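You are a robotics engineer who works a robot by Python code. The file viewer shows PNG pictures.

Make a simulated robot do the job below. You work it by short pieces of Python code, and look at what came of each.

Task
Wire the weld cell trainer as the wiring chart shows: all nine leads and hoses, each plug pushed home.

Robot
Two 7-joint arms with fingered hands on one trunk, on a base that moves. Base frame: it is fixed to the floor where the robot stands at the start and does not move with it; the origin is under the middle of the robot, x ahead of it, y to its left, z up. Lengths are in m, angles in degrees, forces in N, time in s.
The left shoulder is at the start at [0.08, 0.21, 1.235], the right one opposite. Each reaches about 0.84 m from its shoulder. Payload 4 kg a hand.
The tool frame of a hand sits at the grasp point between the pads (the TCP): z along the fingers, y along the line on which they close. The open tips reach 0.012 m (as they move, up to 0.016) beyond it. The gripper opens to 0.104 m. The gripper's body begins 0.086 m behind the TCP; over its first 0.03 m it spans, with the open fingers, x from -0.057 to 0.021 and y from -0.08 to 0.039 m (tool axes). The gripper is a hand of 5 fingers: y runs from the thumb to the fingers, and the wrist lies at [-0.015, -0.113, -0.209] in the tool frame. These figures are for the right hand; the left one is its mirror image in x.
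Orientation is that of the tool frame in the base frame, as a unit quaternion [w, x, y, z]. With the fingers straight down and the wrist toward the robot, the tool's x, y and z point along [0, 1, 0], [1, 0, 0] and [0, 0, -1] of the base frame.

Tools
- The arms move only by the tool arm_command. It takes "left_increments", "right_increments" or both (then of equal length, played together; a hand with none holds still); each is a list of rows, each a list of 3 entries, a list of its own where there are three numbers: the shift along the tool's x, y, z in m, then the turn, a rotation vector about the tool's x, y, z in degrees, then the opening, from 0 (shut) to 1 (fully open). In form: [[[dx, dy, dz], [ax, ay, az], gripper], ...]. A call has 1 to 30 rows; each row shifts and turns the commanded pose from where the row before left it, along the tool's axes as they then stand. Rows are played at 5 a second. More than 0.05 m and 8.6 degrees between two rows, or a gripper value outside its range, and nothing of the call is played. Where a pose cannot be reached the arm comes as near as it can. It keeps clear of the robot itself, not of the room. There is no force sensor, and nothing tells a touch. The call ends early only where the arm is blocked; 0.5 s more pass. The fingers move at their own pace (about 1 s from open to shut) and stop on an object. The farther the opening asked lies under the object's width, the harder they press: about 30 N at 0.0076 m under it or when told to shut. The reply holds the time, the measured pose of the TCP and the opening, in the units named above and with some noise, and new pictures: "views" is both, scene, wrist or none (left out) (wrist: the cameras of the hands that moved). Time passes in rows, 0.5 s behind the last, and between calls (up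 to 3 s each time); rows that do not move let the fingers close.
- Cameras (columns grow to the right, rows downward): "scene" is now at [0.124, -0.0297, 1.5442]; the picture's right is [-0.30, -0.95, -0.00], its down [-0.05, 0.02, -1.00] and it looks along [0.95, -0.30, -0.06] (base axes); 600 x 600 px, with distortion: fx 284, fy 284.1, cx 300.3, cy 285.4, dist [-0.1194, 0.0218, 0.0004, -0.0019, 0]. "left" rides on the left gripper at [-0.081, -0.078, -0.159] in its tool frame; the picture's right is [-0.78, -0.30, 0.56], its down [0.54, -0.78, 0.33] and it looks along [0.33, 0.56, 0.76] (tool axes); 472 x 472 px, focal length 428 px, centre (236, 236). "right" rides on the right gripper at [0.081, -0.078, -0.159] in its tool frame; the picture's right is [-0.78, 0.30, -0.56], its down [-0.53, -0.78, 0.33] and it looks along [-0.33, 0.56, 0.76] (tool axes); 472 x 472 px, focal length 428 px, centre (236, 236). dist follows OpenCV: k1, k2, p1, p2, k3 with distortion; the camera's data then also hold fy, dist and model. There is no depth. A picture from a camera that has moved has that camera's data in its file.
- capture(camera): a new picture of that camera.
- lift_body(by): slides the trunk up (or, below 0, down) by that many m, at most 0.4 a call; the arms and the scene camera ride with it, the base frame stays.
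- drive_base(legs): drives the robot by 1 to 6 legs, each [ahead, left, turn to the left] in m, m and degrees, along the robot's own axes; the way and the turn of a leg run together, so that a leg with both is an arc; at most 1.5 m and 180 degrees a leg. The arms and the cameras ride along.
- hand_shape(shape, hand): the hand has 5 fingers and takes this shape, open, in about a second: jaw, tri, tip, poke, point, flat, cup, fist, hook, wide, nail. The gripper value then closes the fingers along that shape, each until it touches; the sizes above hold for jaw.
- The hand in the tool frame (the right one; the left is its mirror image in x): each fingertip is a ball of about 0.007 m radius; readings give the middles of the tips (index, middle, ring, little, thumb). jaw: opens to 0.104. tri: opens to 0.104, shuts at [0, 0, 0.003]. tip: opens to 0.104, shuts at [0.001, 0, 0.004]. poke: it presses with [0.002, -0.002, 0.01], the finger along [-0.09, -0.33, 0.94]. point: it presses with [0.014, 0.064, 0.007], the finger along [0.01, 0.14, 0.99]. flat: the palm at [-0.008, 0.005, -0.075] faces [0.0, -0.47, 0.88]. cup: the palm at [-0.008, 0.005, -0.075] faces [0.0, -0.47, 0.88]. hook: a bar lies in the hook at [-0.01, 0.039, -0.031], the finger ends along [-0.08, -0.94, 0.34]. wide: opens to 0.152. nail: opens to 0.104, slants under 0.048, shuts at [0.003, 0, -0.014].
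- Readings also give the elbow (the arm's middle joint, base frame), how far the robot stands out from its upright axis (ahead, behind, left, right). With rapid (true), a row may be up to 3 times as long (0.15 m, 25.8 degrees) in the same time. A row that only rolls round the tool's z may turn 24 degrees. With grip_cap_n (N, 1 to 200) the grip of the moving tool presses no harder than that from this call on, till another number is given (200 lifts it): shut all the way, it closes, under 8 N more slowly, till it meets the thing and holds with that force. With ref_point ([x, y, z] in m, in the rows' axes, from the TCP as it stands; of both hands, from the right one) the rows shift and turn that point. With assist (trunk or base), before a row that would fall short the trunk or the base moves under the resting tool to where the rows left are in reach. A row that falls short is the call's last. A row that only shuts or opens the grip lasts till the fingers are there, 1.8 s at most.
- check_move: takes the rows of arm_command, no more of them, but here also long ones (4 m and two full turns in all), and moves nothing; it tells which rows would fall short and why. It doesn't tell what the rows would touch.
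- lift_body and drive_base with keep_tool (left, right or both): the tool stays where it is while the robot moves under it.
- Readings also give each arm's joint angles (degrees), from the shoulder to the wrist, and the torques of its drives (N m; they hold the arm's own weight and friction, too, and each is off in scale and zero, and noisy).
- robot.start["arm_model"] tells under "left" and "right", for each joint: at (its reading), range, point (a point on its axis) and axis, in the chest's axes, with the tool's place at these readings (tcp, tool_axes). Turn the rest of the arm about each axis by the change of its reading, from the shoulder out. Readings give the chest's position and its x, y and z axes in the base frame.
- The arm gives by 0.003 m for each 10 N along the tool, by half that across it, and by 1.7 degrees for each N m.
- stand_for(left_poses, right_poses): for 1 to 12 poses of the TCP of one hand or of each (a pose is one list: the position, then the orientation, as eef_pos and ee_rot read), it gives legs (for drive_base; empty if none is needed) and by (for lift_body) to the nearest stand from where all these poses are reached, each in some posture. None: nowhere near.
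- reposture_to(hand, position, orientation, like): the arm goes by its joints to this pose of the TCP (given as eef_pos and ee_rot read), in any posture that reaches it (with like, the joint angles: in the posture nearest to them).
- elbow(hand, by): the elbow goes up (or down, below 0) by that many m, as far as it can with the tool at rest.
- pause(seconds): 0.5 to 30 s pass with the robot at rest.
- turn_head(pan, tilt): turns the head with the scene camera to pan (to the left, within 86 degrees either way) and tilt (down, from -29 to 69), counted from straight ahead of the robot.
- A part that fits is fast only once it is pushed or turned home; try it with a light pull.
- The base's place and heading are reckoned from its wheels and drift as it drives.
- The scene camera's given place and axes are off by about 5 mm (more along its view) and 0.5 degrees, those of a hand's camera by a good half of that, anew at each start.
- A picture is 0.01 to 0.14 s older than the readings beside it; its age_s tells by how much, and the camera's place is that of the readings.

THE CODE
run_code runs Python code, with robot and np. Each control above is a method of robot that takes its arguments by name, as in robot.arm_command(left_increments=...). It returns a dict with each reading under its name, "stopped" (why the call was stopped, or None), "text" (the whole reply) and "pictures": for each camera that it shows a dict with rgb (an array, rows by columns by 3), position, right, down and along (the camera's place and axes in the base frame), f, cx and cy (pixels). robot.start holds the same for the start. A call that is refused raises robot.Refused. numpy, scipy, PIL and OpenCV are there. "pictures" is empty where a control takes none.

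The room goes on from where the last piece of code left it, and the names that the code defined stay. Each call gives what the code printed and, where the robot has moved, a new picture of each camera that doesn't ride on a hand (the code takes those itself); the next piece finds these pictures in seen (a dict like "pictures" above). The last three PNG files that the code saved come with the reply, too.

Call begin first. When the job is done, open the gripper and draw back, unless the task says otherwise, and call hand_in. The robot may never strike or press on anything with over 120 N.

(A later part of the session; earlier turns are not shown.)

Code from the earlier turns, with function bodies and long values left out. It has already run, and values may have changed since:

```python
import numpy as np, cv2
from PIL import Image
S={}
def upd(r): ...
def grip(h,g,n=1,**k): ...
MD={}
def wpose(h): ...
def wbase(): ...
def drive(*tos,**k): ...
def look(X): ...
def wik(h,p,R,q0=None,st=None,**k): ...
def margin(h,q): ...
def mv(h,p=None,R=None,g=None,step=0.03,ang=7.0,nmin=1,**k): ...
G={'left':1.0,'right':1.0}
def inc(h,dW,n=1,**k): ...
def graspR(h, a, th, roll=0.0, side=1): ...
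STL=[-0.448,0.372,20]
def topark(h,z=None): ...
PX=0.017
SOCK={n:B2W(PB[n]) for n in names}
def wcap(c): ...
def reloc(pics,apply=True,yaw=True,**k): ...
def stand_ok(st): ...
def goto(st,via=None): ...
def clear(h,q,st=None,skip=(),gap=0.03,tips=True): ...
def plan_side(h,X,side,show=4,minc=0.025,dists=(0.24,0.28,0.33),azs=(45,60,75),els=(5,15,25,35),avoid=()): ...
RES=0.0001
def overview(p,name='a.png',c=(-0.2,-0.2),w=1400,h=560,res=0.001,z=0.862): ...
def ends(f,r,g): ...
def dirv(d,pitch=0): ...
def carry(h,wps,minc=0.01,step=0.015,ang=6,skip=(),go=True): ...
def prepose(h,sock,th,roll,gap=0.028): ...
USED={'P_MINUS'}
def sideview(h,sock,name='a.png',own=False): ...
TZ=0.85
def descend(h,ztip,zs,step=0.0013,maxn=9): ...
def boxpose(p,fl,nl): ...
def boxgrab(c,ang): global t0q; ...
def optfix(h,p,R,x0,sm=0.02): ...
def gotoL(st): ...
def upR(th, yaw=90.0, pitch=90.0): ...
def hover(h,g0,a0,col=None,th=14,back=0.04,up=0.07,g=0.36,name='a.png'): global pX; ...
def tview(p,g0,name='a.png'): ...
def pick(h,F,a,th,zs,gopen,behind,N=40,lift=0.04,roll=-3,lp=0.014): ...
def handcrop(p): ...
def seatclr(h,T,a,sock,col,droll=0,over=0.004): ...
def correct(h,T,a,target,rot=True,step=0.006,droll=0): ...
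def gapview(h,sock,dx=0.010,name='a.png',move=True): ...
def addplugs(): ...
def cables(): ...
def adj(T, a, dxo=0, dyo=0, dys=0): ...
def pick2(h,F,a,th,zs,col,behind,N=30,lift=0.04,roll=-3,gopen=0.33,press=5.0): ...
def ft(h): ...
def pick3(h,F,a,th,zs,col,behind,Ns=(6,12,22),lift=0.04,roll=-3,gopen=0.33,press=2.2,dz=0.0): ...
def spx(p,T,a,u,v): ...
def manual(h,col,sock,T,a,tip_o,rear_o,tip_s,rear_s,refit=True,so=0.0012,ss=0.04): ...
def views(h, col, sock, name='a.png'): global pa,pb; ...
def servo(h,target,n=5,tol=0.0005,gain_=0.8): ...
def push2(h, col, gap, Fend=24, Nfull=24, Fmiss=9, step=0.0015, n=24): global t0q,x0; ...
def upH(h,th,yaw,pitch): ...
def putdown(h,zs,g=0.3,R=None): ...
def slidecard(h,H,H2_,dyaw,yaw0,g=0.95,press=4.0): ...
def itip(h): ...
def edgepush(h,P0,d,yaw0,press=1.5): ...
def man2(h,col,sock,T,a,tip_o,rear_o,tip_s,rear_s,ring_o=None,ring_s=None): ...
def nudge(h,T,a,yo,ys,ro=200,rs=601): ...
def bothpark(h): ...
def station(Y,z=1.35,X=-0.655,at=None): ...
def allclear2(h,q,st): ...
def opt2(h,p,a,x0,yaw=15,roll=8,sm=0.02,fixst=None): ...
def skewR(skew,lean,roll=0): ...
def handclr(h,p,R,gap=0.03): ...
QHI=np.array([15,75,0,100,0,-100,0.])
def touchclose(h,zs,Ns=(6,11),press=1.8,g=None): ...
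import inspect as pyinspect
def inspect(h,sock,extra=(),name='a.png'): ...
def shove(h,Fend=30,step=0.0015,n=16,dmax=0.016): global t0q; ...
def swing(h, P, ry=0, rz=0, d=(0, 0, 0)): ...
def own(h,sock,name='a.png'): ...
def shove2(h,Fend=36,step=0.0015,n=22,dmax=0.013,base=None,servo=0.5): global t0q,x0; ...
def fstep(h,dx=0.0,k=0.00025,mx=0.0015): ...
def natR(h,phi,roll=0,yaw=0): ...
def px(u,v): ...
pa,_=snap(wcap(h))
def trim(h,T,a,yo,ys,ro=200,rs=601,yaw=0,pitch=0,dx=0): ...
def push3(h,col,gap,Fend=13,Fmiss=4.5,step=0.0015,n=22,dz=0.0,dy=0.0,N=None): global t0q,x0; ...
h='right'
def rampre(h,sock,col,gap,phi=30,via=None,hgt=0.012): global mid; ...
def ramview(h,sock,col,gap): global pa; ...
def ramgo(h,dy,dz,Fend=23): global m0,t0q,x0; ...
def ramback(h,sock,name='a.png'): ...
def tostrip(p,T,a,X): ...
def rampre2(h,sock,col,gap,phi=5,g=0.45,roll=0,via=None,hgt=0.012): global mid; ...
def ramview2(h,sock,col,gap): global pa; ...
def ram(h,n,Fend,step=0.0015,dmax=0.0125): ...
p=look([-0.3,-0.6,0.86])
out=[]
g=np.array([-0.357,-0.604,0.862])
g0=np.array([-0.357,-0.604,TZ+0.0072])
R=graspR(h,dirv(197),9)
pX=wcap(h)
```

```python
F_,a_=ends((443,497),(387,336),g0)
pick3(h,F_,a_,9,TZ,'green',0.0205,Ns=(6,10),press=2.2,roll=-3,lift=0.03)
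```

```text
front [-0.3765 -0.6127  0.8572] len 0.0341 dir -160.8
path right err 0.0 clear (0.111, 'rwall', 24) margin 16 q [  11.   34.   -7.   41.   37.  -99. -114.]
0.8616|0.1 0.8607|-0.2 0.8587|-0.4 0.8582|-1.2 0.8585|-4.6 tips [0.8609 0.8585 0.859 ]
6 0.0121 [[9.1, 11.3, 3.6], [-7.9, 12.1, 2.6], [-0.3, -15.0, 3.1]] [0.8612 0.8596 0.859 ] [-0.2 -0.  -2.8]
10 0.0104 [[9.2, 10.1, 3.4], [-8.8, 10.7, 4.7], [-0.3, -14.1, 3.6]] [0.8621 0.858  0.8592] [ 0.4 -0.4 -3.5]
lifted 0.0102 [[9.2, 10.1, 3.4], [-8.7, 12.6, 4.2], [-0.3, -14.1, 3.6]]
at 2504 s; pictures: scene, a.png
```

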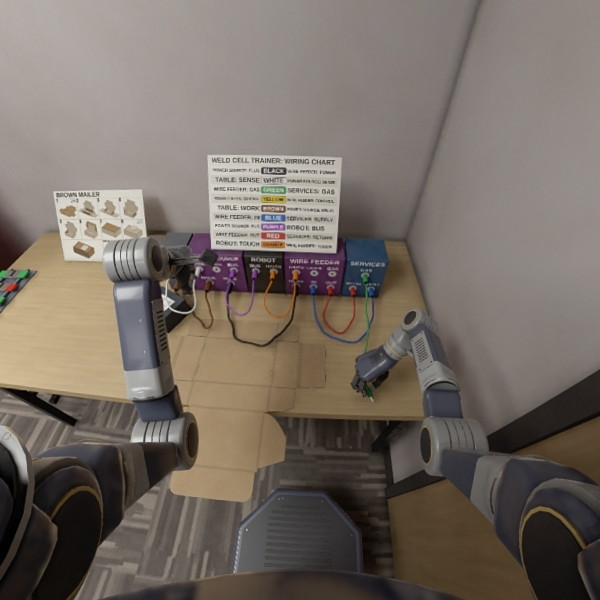

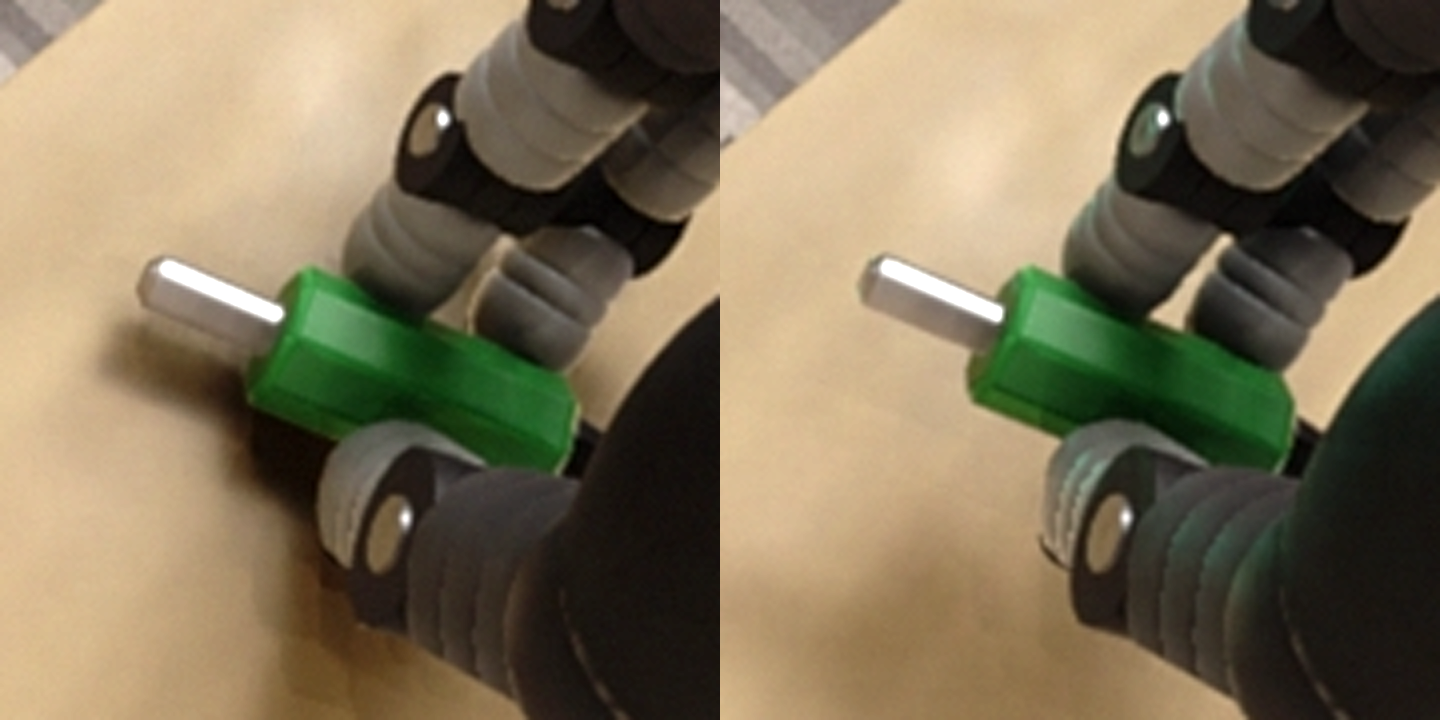

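```python
wps=[(np.array([-0.33,-0.585,0.91]),graspR(h,dirv(170),9,-3)),(np.array([-0.28,-0.54,0.93]),graspR(h,dirv(128),9,0)),(np.array([-0.235,-0.51,0.95]),graspR(h,dirv(90),9,0))]
carry(h,wps,skip=('table','card'),step=0.012,ang=5); print(ft(h))
upd(robot.lift_body(by=1.35-S['chest position'][2],keep_tool='right'))
drive([-0.72,-0.24,0],keep_tool='right'); drive([-0.657,-0.22,0],keep_tool='right')
p=look([0,-0.3,0.93]); reloc([p]); print(wbase(),wpose(h)[0],ft(h),S[h+'_joint angles'],S['chest position'])
pi_,Ri=prepose(h,'F_GAS',11,14,gap=0.04)
carry(h,[(np.array([-0.16,-0.495,0.97]),graspR(h,dirv(45),9,6)),(pi_+[-0.035,0,0.006],Ri),(pi_,Ri)],skip=('table','card'),step=0.012,ang=5)
print(ft(h))
sv=plan_side('left',SOCK['F_GAS']-[0.03,0,0],1,avoid=cables(),els=(5,15),azs=(55,65),minc=0.033)
Image.fromarray(handcrop(wcap(h))).save('a.png')
```

```text
path right err 0.0 clear (0.103, 'rwall', 24) margin 18 q [-16.  18.   3.  73.  -2. -53.  17.]
end err [ 0.1  0.7 -0.8] 0.3 width 0.0102 [-16.2, 17.9, 2.5, 73.7, -2.2, -53.6, 17.1]
[[9.2, 10.1, 3.4], [-7.9, 10.7, 3.1], [1.2, -15.1, 2.8]]
base [-0.7231 -0.2428  0.4298]
base [-0.6513 -0.2181 -0.0702]
reloc n 11 d [1.1 0.3 0.1] yaw 0.04 rms px 0.07
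[-0.6526 -0.2181 -0.1065] [-0.2337 -0.5083  0.9506] [[9.2, 10.1, 3.4], [-8.7, 11.3, 3.1], [1.2, -15.1, 2.8]] [9.7, -0.6, 19.8, 106.9, 25.0, -77.4, -26.2] [1.5821, -1.2254, 1.3513]
path right err 0.0 clear (0.048, 'pl_F_OUT', 0) margin 21 q [ -5.  39.  14.  65. -31. -90.  84.]
end err [-2.  -0.1  0.3] 0.4 width 0.0114 [-5.3, 38.8, 14.2, 65.7, -30.7, -90.6, 83.8]
[[7.5, 10.5, 3.8], [-9.0, 10.6, 2.8], [-0.3, -14.8, 2.8]]
4.41 (0.33, 55, 5, 140) [  9.  36. -73.  72.  17.  -4. -88.] (0.038, 'other', 15)
4.49 (0.33, 55, 5, 160) [  6.  32. -71.  72. -29.  -6. -66.] (0.039, 'other', 1)
4.67 (0.33, 55, 5, 120) [  13.   45.  -83.   69.   60.    2. -100.] (0.046, 'other', 15)
4.75 (0.33, 55, 5, -180) [ -14.   19.  -39.   70. -125.    4.   -9.] (0.048, 'other', 1)
at 2524 s; pictures: scene, a.png
```

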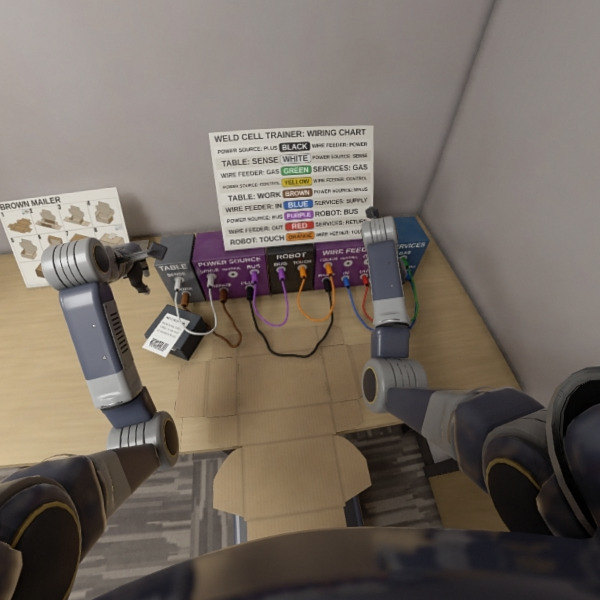

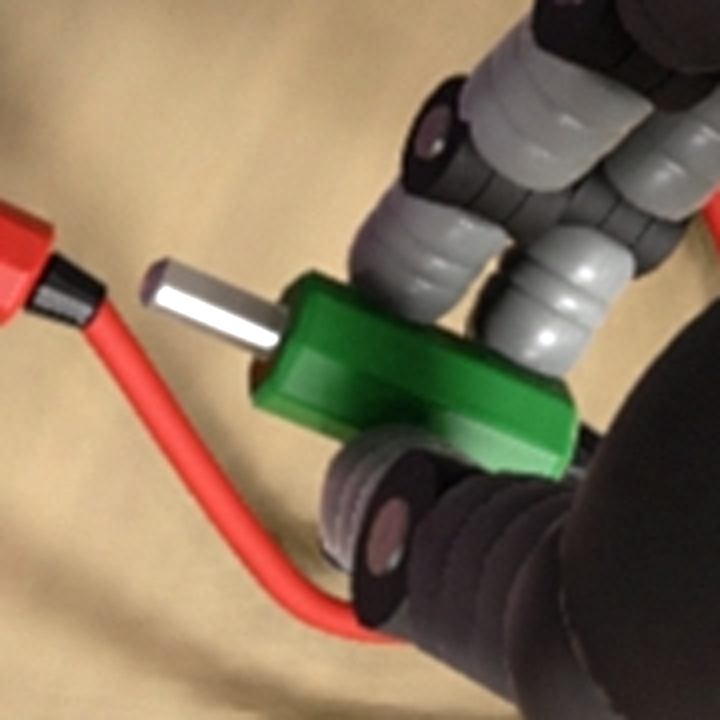

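```python
mv('left',sv[0][4],sv[0][5],g=0.3)
T,a=views(h,'green','F_GAS')
```

```text
snap right NONE
snap left ['F_CTRL', 'F_GAS'] 0 [ 0.8 -0.3  0.9] [-0.05  0.01  0.02] res px 0.18
pred tip-socket [-41.3  -0.1  -1.3]
at 2529 s; pictures: scene, a.png
```

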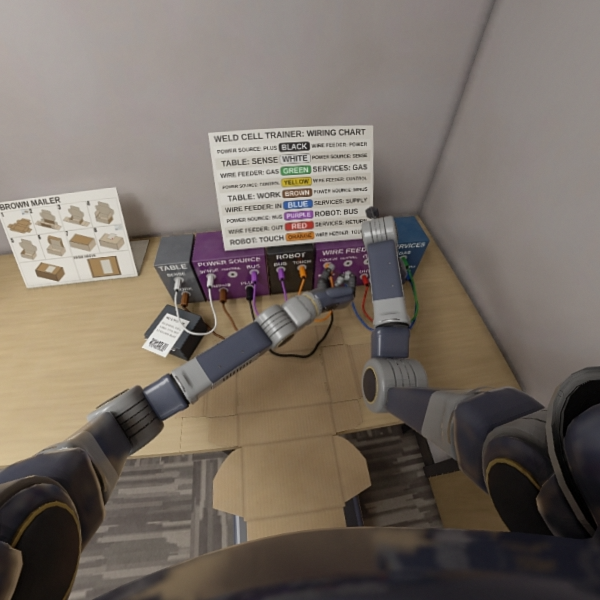

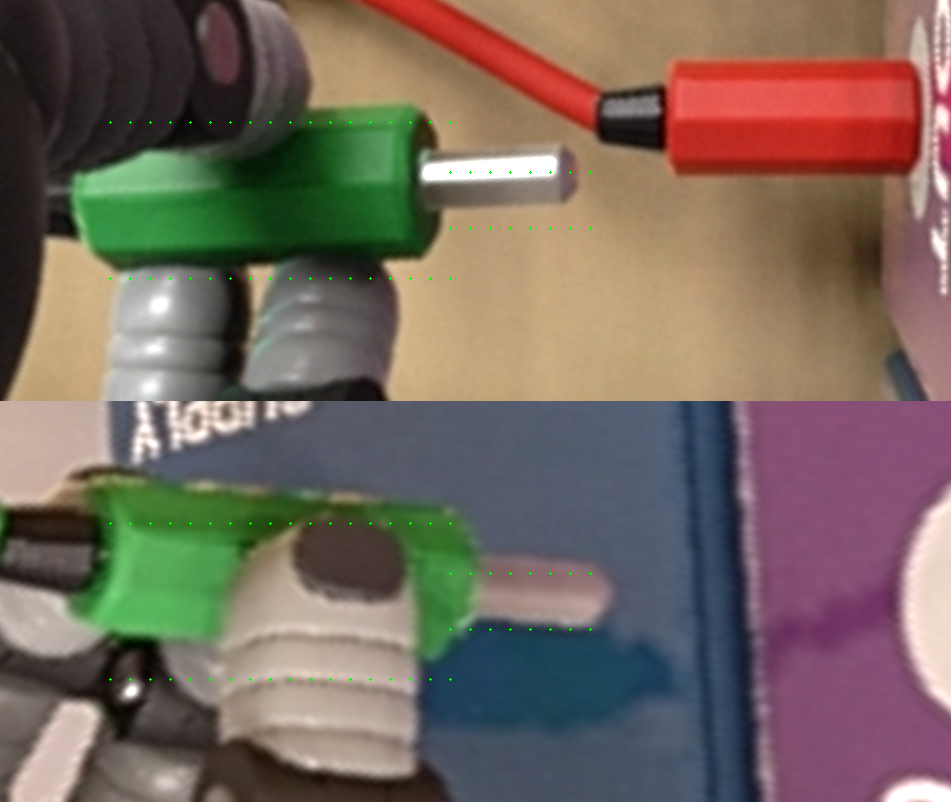

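```python
c,r,t=tostrip(pa,T,a,SOCK['F_OUT']+[-0.017,0,0]); ro=200+(118-r)/t; print(c,r,t,ro)
xs=(PX-T[0]+0.06)/RES
T,a=man2(h,'green','F_GAS',T,a,(577,173),(82,193),(608,595),(90,553),ring_o=(xs-15,ro))
seatclr(h,T,a,'F_GAS','green',over=-0.003)
correct(h,T,a,SOCK['F_GAS']-[0.012,0,0])
T,a=views(h,'green','F_GAS'); print(tostrip(pa,T,a,SOCK['F_OUT']+[-0.03,0,0]))
```

```text
804.2 122.5 0.73 193.83561643835617
len 0.0508 res px 0.3 1.4 tip-socket [-42.    2.1  -0.4] yaw,pitch [2.8 4.8]
droll 0 err 0.0001 [ -2.  56.  14.  37. -34. -86.  91.] {'chart': (0.026, 21), 'trainer': (0.009, 3), 'table': (0.124, 4)} (0.046, 'pl_F_OUT', 1)
snap right NONE
snap left ['F_CTRL', 'F_GAS'] 0 [ 0.7 -0.3  1. ] [-0.05  0.    0.02] res px 0.16
pred tip-socket [-11.    2.4   0.7]
(np.float64(530.5), np.float64(124.6), np.float64(0.73))
at 2531 s; pictures: scene, a.png
```

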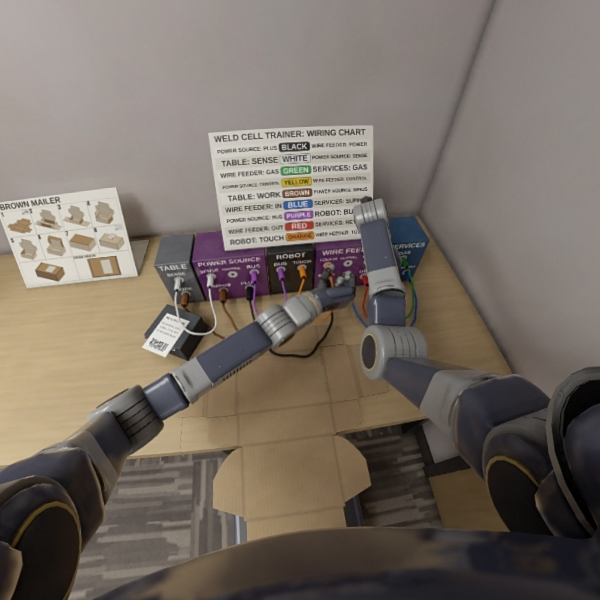

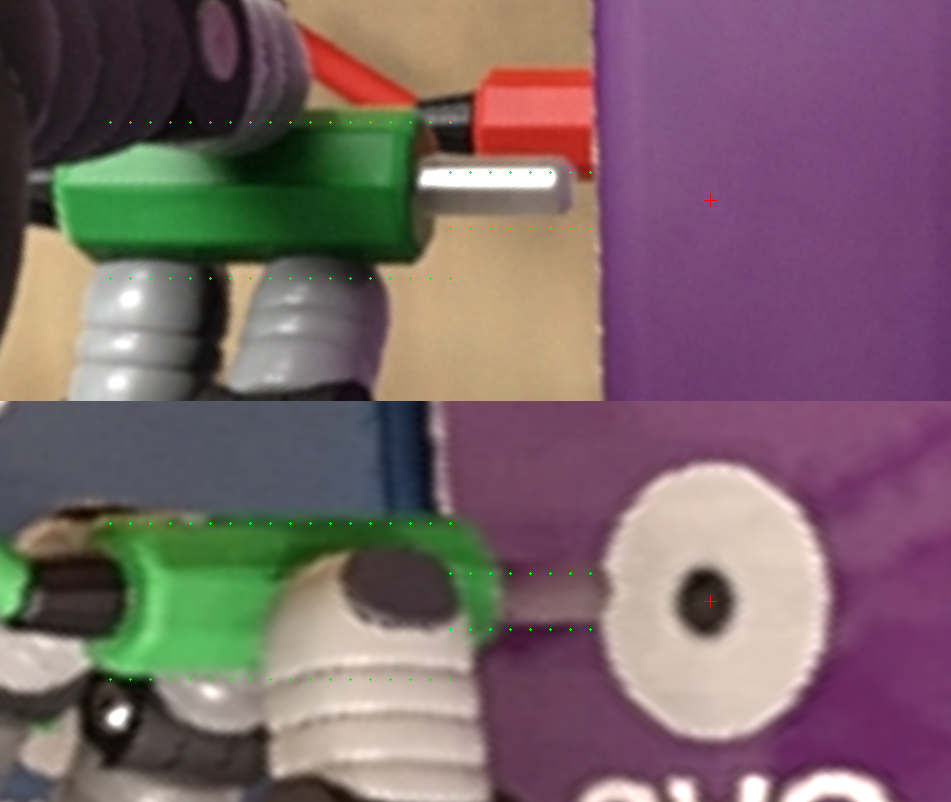

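```python
trim(h,T,a,186,597,ro=200,rs=602); inc(h,[0.0068,0,0],2)
T,a=views(h,'green','F_GAS'); print(tostrip(pa,T,a,SOCK['F_OUT']+[-0.04,0,0]))
```

```text
off [ 0.    1.36 -0.37]
snap right NONE
snap left ['F_CTRL', 'F_GAS'] 0 [ 0.7 -0.3  1.1] [-0.04 -0.    0.01] res px 0.14
pred tip-socket [-4.2 -1.2 -1.2]
(np.float64(408.3), np.float64(131.6), np.float64(0.73))
at 2532 s; pictures: scene, a.png
```

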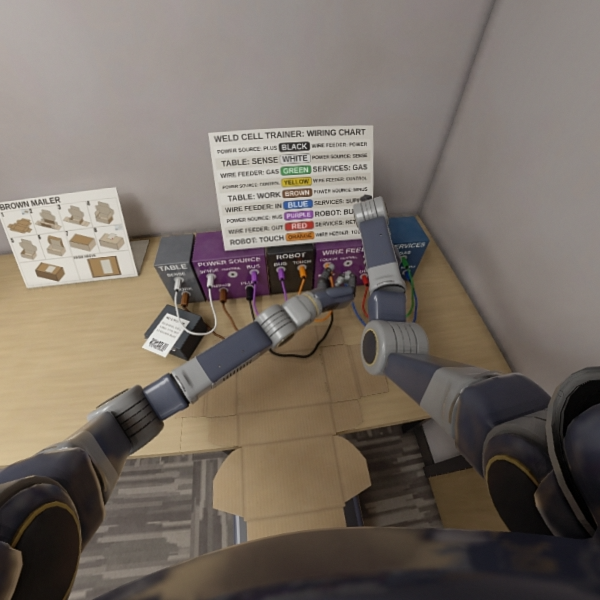

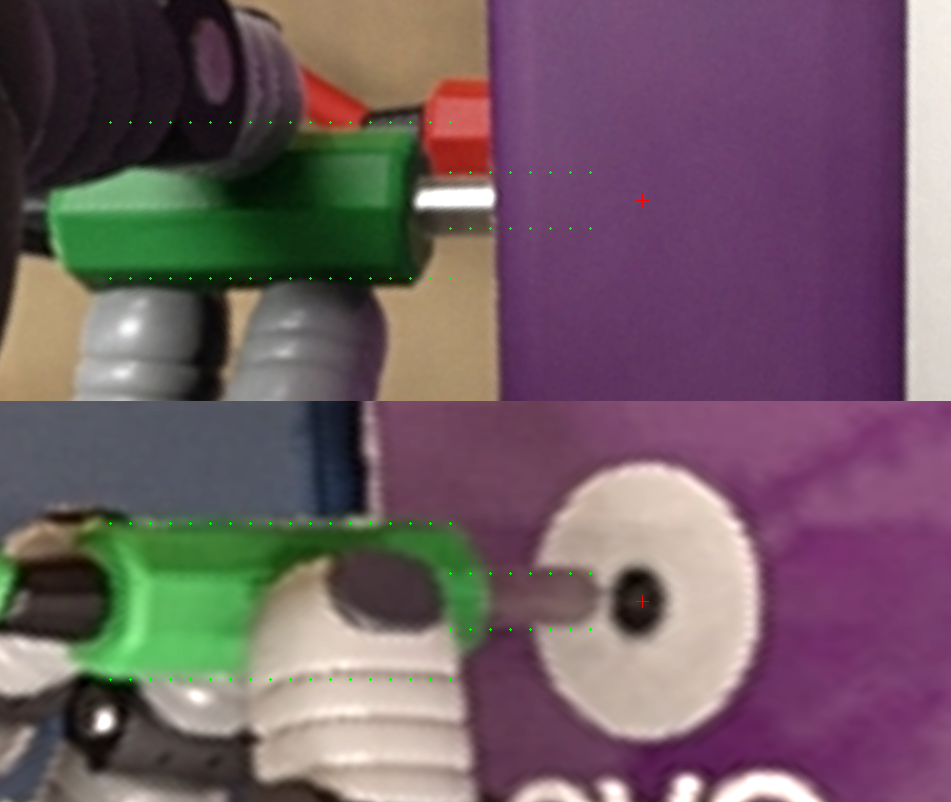

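```python
ok=push3(h,'green',0.004,dz=0.0004,Fend=11.5)
sideview(h,'F_GAS')
```

```text
-2:-2.5|0,-0,-0  -1:0.5|0,-0,0  0:1.3|-1,0,2  2:1.5|1,-0,0  4:2.7|1,-1,0  5:4.7|2,-1,0  7:5.6|4,-0,-0  8:7.5|5,-0,0  10:8.5|3,0,1  11:10.5|5,-1,-0  12:10.3|7,-0,0  14:11.9|7,0,0  15:13.5|8,0,-0  17:14.2|9,-0,-1  18:14.8|10,0,0  20:15.0|10,-0,-0  22:19.7|6,-1,1  23:19.7|7,-0,0  25:20.4|9,-1,-0
[[8.0, 8.9, 3.9], [-9.4, 9.9, 3.1], [1.4, -13.7, 2.5]]
at 2542 s; pictures: scene, a.png
```

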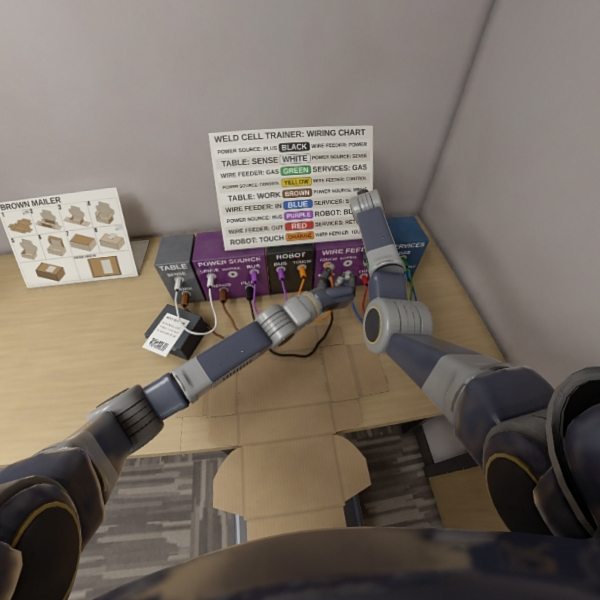

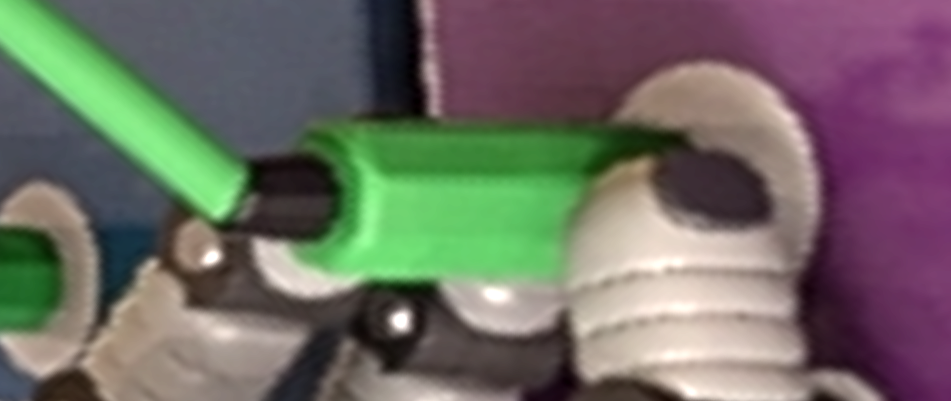

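```python
G[h]=0.26; grip(h,0.26); R=wpose(h)[1]; inc(h,[-0.012,0,0.001],2); inc(h,-R[:,2]*0.03+[-0.014,0,0],4); inc(h,[-0.02,0,0.012],2)
inspect(h,'F_GAS',extra=('left',),name='b.png')
inc('left',[-0.05,0.05,0.05],3); topark('left')
rampre2(h,'F_GAS','green',0.0045,phi=15,g=0.4,via=[(np.array([-0.10,-0.512,1.04]),wpose(h)[1])])
```

```text
snap right NONE
path left err 0.1544 clear (0.045, 'other', 12) margin 1 q [106. -32. -95. 119. -29. -81. -23.]
left [11.2, 29.6, -0.8, 105.8, 0.9, -92.3, -0.2] [-0.1119  0.0586  1.1107]
[0.     0.0279 0.0044]
end clr 0.0 {'chart': 0.057, 'trainer': 0.023}
path right err 0.0002 clear (0.04, 'trainer', 3) margin 7 q [ 13.  19.   4.  87.  15. -56. -20.]
end err [ 0.7  0.  -0.4] 0.5 width 0.0414 [12.5, 19.0, 4.3, 87.0, 14.8, -56.4, -19.5]
snap right ['F_CTRL'] 0 [1.1 0.4 1.2] [0.03 0.01 0.01] res px 0.03
tips [-0.0491 -0.0015  0.0127]
at 2559 s; pictures: scene, b.png, a.png
```

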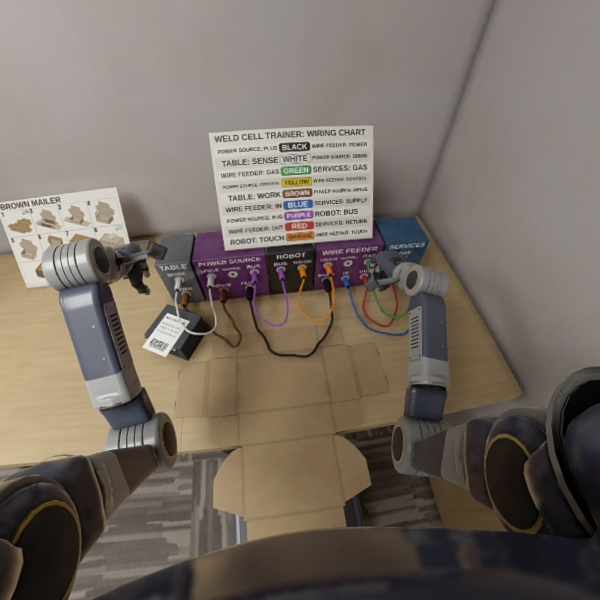

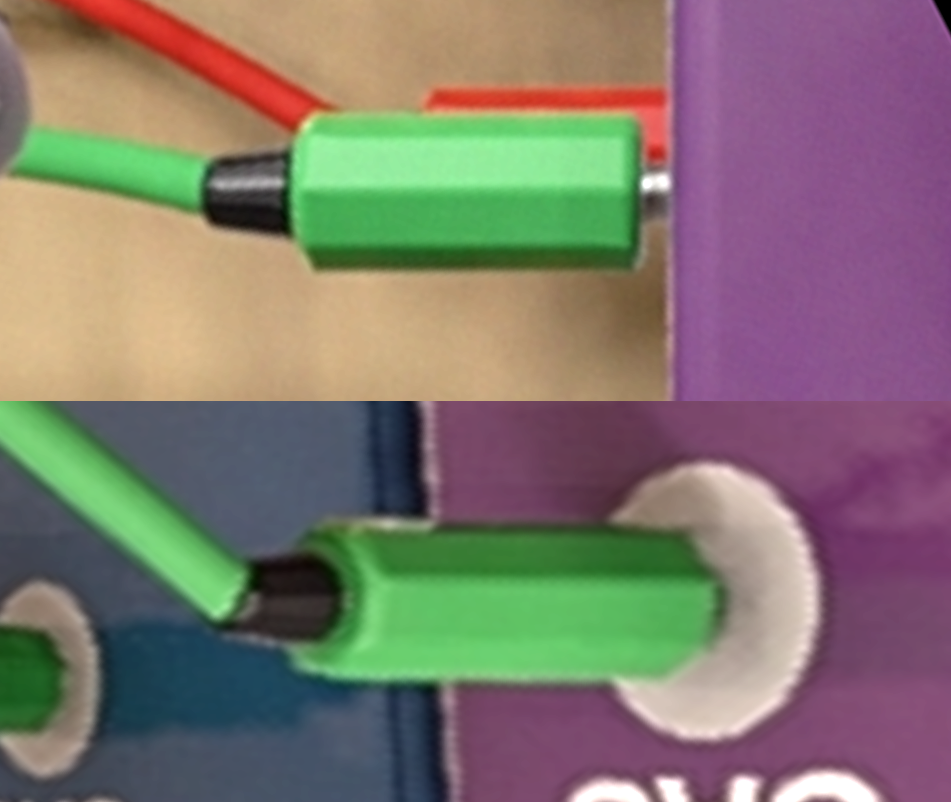

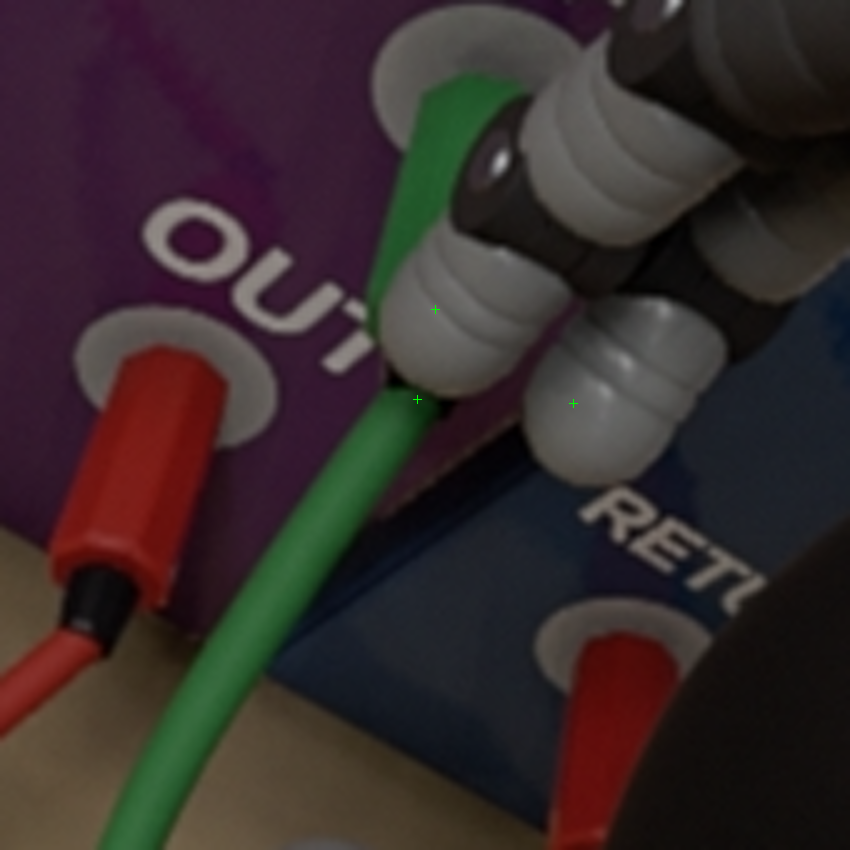

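```python
ramgo(h,0.0029,-0.0070,Fend=21); ramview2(h,'F_GAS','green',0.0)
```

```text
[ 0.5  0.1 -0.7] [-0.0342 -0.5093  0.9729]
d [ 1.  -0.9  1.4] tips [ 1.  -0.9  1.4] F [-0. -0.  0.] [ 8. 28.  4.] [-9. 26.  4.]
d [ 1.2 -1.2 -0.1] tips [ 1.2 -1.2 -0.1] F [-2.  0.  2.] [ 8. 28.  4.] [-9. 26.  4.]
d [ 2.7 -0.4  1.4] tips [ 2.6 -0.1  1.6] F [-0. -0.  0.] [ 9. 28.  4.] [-9. 26.  4.]
d [ 4.1 -0.9  0.8] tips [ 2.7 -0.4  0.4] F [ 3. -0. -1.] [ 9. 26.  4.] [-8. 26.  4.]
d [ 4.3 -1.1  1. ] tips [3.6 0.1 0.8] F [ 5. -0. -1.] [ 9. 26.  4.] [-8. 26.  4.]
d [ 4.6 -0.8  0.6] tips [ 3.1 -0.8  0.8] F [ 8. -1. -2.] [ 8. 26.  4.] [-9. 26.  3.]
d [ 4.4 -0.9  1. ] tips [ 4.3 -0.9  0.1] F [10. -0. -1.] [ 8. 28.  5.] [-9. 26.  4.]
d [ 5.9 -1.2  0.3] tips [5.3 0.3 0.7] F [11. -1. -2.] [10. 26.  4.] [-8. 27.  3.]
d [ 5.6 -2.3  2.2] tips [ 6.3 -1.6  2.3] F [13. -1. -2.] [ 9. 28.  4.] [-9. 28.  4.]
d [ 8.3 -0.4  2.5] tips [ 7.9 -0.2  2.3] F [15. -0. -3.] [ 9. 27.  4.] [-9. 27.  4.]
d [ 9.  -0.5  2.6] tips [ 7.9 -0.4  2.7] F [16. -0. -2.] [ 8. 26.  3.] [-9. 26.  3.]
d [ 8.5 -1.1  2. ] tips [ 6.5 -0.4  1.3] F [18. -0. -2.] [ 9. 26.  4.] [-9. 25.  4.]
d [ 8.3 -1.1  2. ] tips [ 6.4 -0.4  1.3] F [23. -1. -5.] [ 9. 26.  4.] [-9. 25.  4.]
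snap right ['F_CTRL', 'F_IN', 'F_OUT'] 0 [ 0.2 -0.7 -0.5] [-0.01  0.02 -0.  ] res px 0.13
tips [-0.0425  0.0028  0.0061]
at 2569 s; pictures: scene, a.png
```

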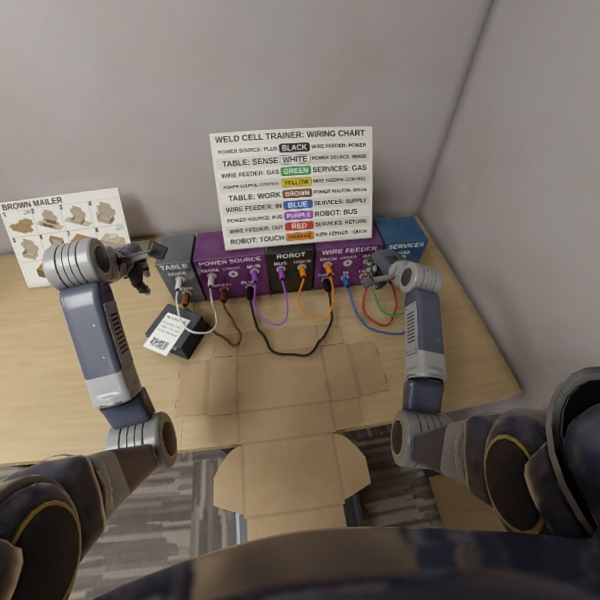

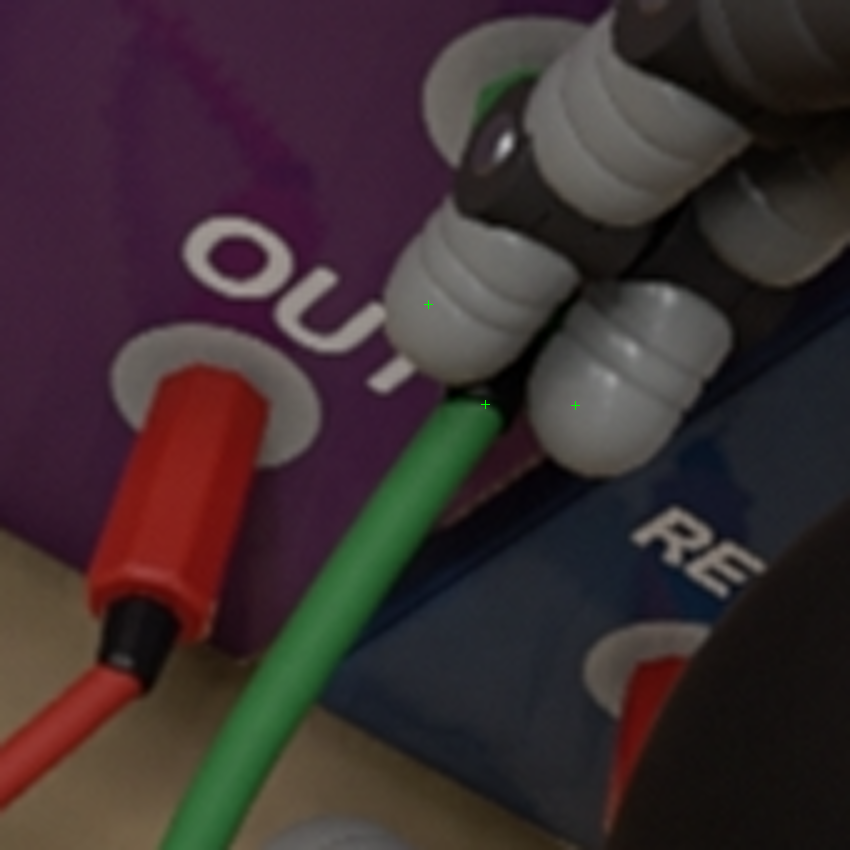

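```python
ramback(h,'F_GAS','b.png'); USED.add('F_GAS'); addplugs()
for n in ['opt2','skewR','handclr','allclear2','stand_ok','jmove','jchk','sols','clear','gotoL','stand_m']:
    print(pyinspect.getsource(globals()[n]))
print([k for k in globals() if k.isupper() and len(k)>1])
```

```text
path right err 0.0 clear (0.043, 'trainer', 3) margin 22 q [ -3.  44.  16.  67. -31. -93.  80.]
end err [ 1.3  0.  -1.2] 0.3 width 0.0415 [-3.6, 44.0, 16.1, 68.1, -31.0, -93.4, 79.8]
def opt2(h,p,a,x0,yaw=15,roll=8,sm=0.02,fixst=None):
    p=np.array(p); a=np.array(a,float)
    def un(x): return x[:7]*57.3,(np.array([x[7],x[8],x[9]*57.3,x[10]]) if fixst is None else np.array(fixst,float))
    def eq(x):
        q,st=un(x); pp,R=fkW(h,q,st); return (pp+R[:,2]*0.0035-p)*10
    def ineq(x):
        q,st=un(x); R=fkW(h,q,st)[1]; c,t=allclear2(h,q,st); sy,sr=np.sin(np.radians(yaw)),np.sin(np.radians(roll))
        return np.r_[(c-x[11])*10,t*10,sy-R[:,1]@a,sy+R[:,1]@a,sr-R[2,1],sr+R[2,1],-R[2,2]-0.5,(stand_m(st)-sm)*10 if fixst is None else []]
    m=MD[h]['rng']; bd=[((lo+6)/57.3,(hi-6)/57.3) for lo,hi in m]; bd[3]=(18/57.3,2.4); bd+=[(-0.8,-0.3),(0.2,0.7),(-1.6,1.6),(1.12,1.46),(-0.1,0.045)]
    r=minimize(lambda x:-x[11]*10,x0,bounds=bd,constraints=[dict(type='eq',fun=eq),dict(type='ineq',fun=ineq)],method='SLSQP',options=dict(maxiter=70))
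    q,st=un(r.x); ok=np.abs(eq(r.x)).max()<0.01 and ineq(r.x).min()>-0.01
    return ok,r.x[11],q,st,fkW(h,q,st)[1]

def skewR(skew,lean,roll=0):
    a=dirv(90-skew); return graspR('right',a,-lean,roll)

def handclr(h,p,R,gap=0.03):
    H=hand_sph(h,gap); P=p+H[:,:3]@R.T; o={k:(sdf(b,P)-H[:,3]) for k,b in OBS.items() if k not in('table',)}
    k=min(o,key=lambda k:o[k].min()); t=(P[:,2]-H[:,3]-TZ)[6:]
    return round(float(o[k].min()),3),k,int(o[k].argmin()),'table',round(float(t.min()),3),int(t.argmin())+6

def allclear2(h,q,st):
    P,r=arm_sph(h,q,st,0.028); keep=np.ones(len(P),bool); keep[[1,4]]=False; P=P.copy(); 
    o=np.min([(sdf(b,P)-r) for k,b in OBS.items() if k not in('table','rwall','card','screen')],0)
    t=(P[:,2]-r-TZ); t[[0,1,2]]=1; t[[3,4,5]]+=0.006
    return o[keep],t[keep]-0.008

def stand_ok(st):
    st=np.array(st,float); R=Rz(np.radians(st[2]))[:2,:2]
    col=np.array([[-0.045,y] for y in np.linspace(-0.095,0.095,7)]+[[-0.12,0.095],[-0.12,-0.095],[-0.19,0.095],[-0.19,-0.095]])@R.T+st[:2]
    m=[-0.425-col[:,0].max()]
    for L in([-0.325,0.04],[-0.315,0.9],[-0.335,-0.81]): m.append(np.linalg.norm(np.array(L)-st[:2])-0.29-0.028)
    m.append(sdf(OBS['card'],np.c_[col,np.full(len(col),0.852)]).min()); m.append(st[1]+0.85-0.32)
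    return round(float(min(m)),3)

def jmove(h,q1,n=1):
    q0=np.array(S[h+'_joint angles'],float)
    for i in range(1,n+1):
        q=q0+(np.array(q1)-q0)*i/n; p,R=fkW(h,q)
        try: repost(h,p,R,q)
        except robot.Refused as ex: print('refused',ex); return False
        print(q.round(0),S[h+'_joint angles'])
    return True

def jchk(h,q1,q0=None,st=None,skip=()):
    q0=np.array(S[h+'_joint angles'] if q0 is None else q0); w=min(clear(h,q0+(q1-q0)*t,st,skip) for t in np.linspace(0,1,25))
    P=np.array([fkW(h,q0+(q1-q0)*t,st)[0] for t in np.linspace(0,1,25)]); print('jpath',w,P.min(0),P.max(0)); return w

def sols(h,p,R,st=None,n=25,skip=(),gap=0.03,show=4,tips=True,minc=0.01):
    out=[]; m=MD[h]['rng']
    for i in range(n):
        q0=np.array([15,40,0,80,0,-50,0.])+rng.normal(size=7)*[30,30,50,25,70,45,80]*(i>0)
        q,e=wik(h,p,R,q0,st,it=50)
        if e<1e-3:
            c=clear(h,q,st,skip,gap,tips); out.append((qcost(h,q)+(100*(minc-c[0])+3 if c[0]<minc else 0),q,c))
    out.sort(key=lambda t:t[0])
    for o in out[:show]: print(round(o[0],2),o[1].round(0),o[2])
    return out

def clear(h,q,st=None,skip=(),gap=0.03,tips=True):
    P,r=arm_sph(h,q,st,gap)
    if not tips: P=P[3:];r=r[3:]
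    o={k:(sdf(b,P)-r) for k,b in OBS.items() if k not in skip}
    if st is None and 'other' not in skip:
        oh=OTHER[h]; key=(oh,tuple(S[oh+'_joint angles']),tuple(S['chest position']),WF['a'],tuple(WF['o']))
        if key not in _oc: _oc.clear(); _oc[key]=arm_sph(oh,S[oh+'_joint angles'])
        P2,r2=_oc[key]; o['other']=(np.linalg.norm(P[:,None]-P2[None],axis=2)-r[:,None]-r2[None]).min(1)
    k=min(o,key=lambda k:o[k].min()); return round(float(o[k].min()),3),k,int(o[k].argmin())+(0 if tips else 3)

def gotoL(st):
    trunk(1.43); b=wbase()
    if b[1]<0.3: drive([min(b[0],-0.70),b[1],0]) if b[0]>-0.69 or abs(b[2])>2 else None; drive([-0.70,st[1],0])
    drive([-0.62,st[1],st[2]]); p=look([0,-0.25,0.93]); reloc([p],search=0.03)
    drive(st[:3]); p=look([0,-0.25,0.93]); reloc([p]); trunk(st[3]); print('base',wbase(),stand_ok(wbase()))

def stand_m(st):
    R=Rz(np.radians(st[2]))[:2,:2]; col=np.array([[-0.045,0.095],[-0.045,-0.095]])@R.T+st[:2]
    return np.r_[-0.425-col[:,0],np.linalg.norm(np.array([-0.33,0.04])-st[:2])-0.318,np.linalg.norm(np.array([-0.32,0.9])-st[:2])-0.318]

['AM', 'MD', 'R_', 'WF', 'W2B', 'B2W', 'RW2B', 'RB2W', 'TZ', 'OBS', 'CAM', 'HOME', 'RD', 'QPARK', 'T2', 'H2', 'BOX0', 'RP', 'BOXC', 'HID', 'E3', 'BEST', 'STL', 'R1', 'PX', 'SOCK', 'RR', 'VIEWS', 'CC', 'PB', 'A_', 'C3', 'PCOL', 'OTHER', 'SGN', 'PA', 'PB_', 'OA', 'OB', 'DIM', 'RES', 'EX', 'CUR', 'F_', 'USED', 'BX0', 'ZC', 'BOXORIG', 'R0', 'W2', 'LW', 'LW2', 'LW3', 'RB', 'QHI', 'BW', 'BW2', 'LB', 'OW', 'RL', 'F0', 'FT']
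at 2577 s; pictures: scene, b.png
```

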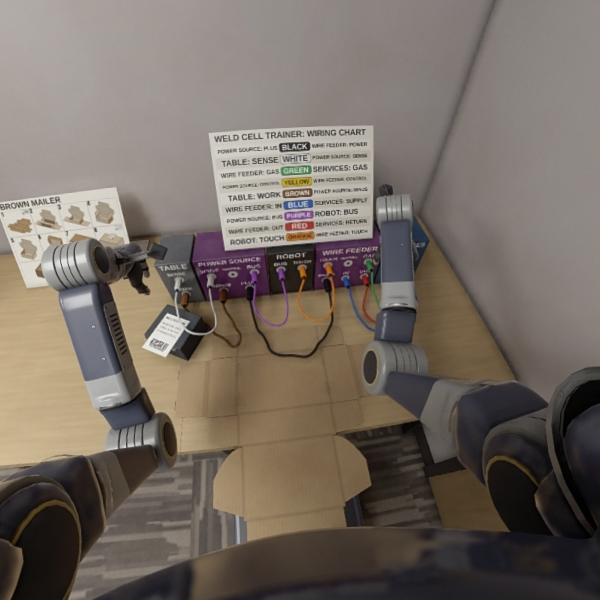

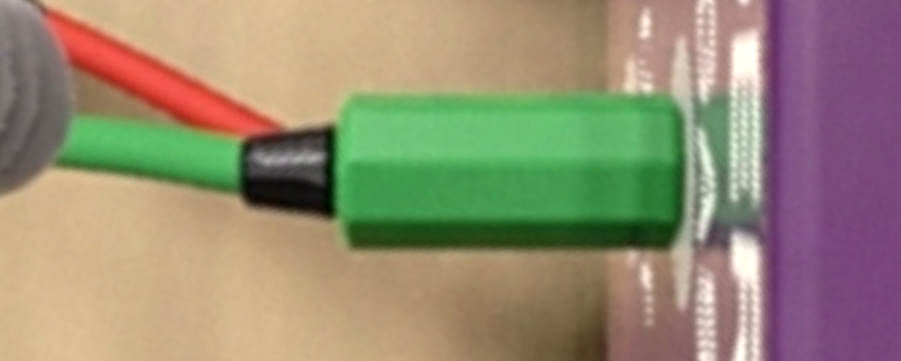

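```python
inc(h,[-0.05,0.0,0.05],3); topark(h)
print(QHI, STL, MD['right']['rng'])
pY=np.array([0.3021,-0.0675,0.8595]); res=[]
for yaw in (10,25,40):
  for q0,st0 in (([51,58,-38,15,42,-34,-41],(-0.436,0.361,20,1.328)),([55,65,-60,20,50,-30,-20],(-0.459,0.352,33,1.212)),([40,70,-20,20,30,-40,-30],(-0.44,0.38,10,1.3))):
    x0=np.r_[np.array(q0)/57.3,st0[0],st0[1],st0[2]/57.3,st0[3],0.0]
    ok,c,q,st,R=opt2('right',pY,[0,1,0],x0,yaw=yaw,roll=10,sm=0.02)
    print(yaw,ok,round(c,4),q.round(0),np.round(st,3),'y',R[:,1].round(2),'z',R[:,2].round(2),clear('right',q,st,skip=('table',)),stand_ok(st)); res.append((ok,c,q,st,R))
```

```text
path right err 0.0 clear (0.097, 'pl_F_GAS', 0) margin 11 q [  6.  30.   5. 105.  -2. -92.  -2.]
[  15.   75.    0.  100.    0. -100.    0.] [-0.448, 0.372, 20] [[-107.  107.]
 [ -66.  124.]
 [-147.  147.]
 [   2.  147.]
 [-164.  164.]
 [-115.  115.]
 [-172.  172.]]
10 True 0.015 [  61.   71. -114.   29.   95.  -21.  -13.] [-0.435  0.361 19.851  1.302] y [1.   0.05 0.03] z [ 0.04 -0.23 -0.97] (0.015, 'wall', 7) 0.02
10 True 0.0151 [  43.   72. -121.   24.  105.  -21.   -9.] [-0.421  0.366  9.038  1.297] y [1.   0.01 0.03] z [ 0.03 -0.21 -0.98] (0.015, 'wall', 6) 0.021
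10 False 0.015 [  38.   74. -125.   23.  108.  -22.   -8.] [-0.423  0.365  6.349  1.282] y [1.   0.   0.03] z [ 0.03 -0.22 -0.97] (0.015, 'trainer', 39) 0.021
25 True 0.0165 [  30.   84. -137.   32.  126.  -22.  -33.] [-0.402  0.37  -1.335  1.232] y [ 0.94  0.34 -0.06] z [ 0.09 -0.41 -0.91] (0.016, 'wall', 7) 0.02
25 True 0.0159 [  47.   74. -125.   26.  104.  -23.   23.] [-0.418  0.369 10.297  1.293] y [ 0.91 -0.42  0.02] z [ 0.06  0.07 -1.  ] (0.016, 'wall', 6) 0.02
25 False 0.015 [  39.   74. -124.   23.  108.  -22.   -9.] [-0.424  0.365  6.588  1.282] y [1.   0.   0.03] z [ 0.03 -0.22 -0.97] (0.015, 'trainer', 39) 0.021
40 True 0.0165 [  30.   84. -137.   32.  126.  -22.  -33.] [-0.402  0.37  -1.335  1.232] y [ 0.94  0.34 -0.06] z [ 0.09 -0.41 -0.91] (0.016, 'wall', 7) 0.02
40 True 0.0211 [  37.   77. -141.   24.  121.  -24.   41.] [-0.409  0.369  5.288  1.285] y [ 0.76 -0.64 -0.05] z [ 0.1   0.2  -0.98] (0.021, 'wall', 6) 0.02
40 False 0.015 [  39.   74. -124.   23.  108.  -22.   -9.] [-0.424  0.365  6.588  1.282] y [1.   0.   0.03] z [ 0.03 -0.22 -0.97] (0.015, 'trainer', 39) 0.021
at 2581 s; pictures: scene
```

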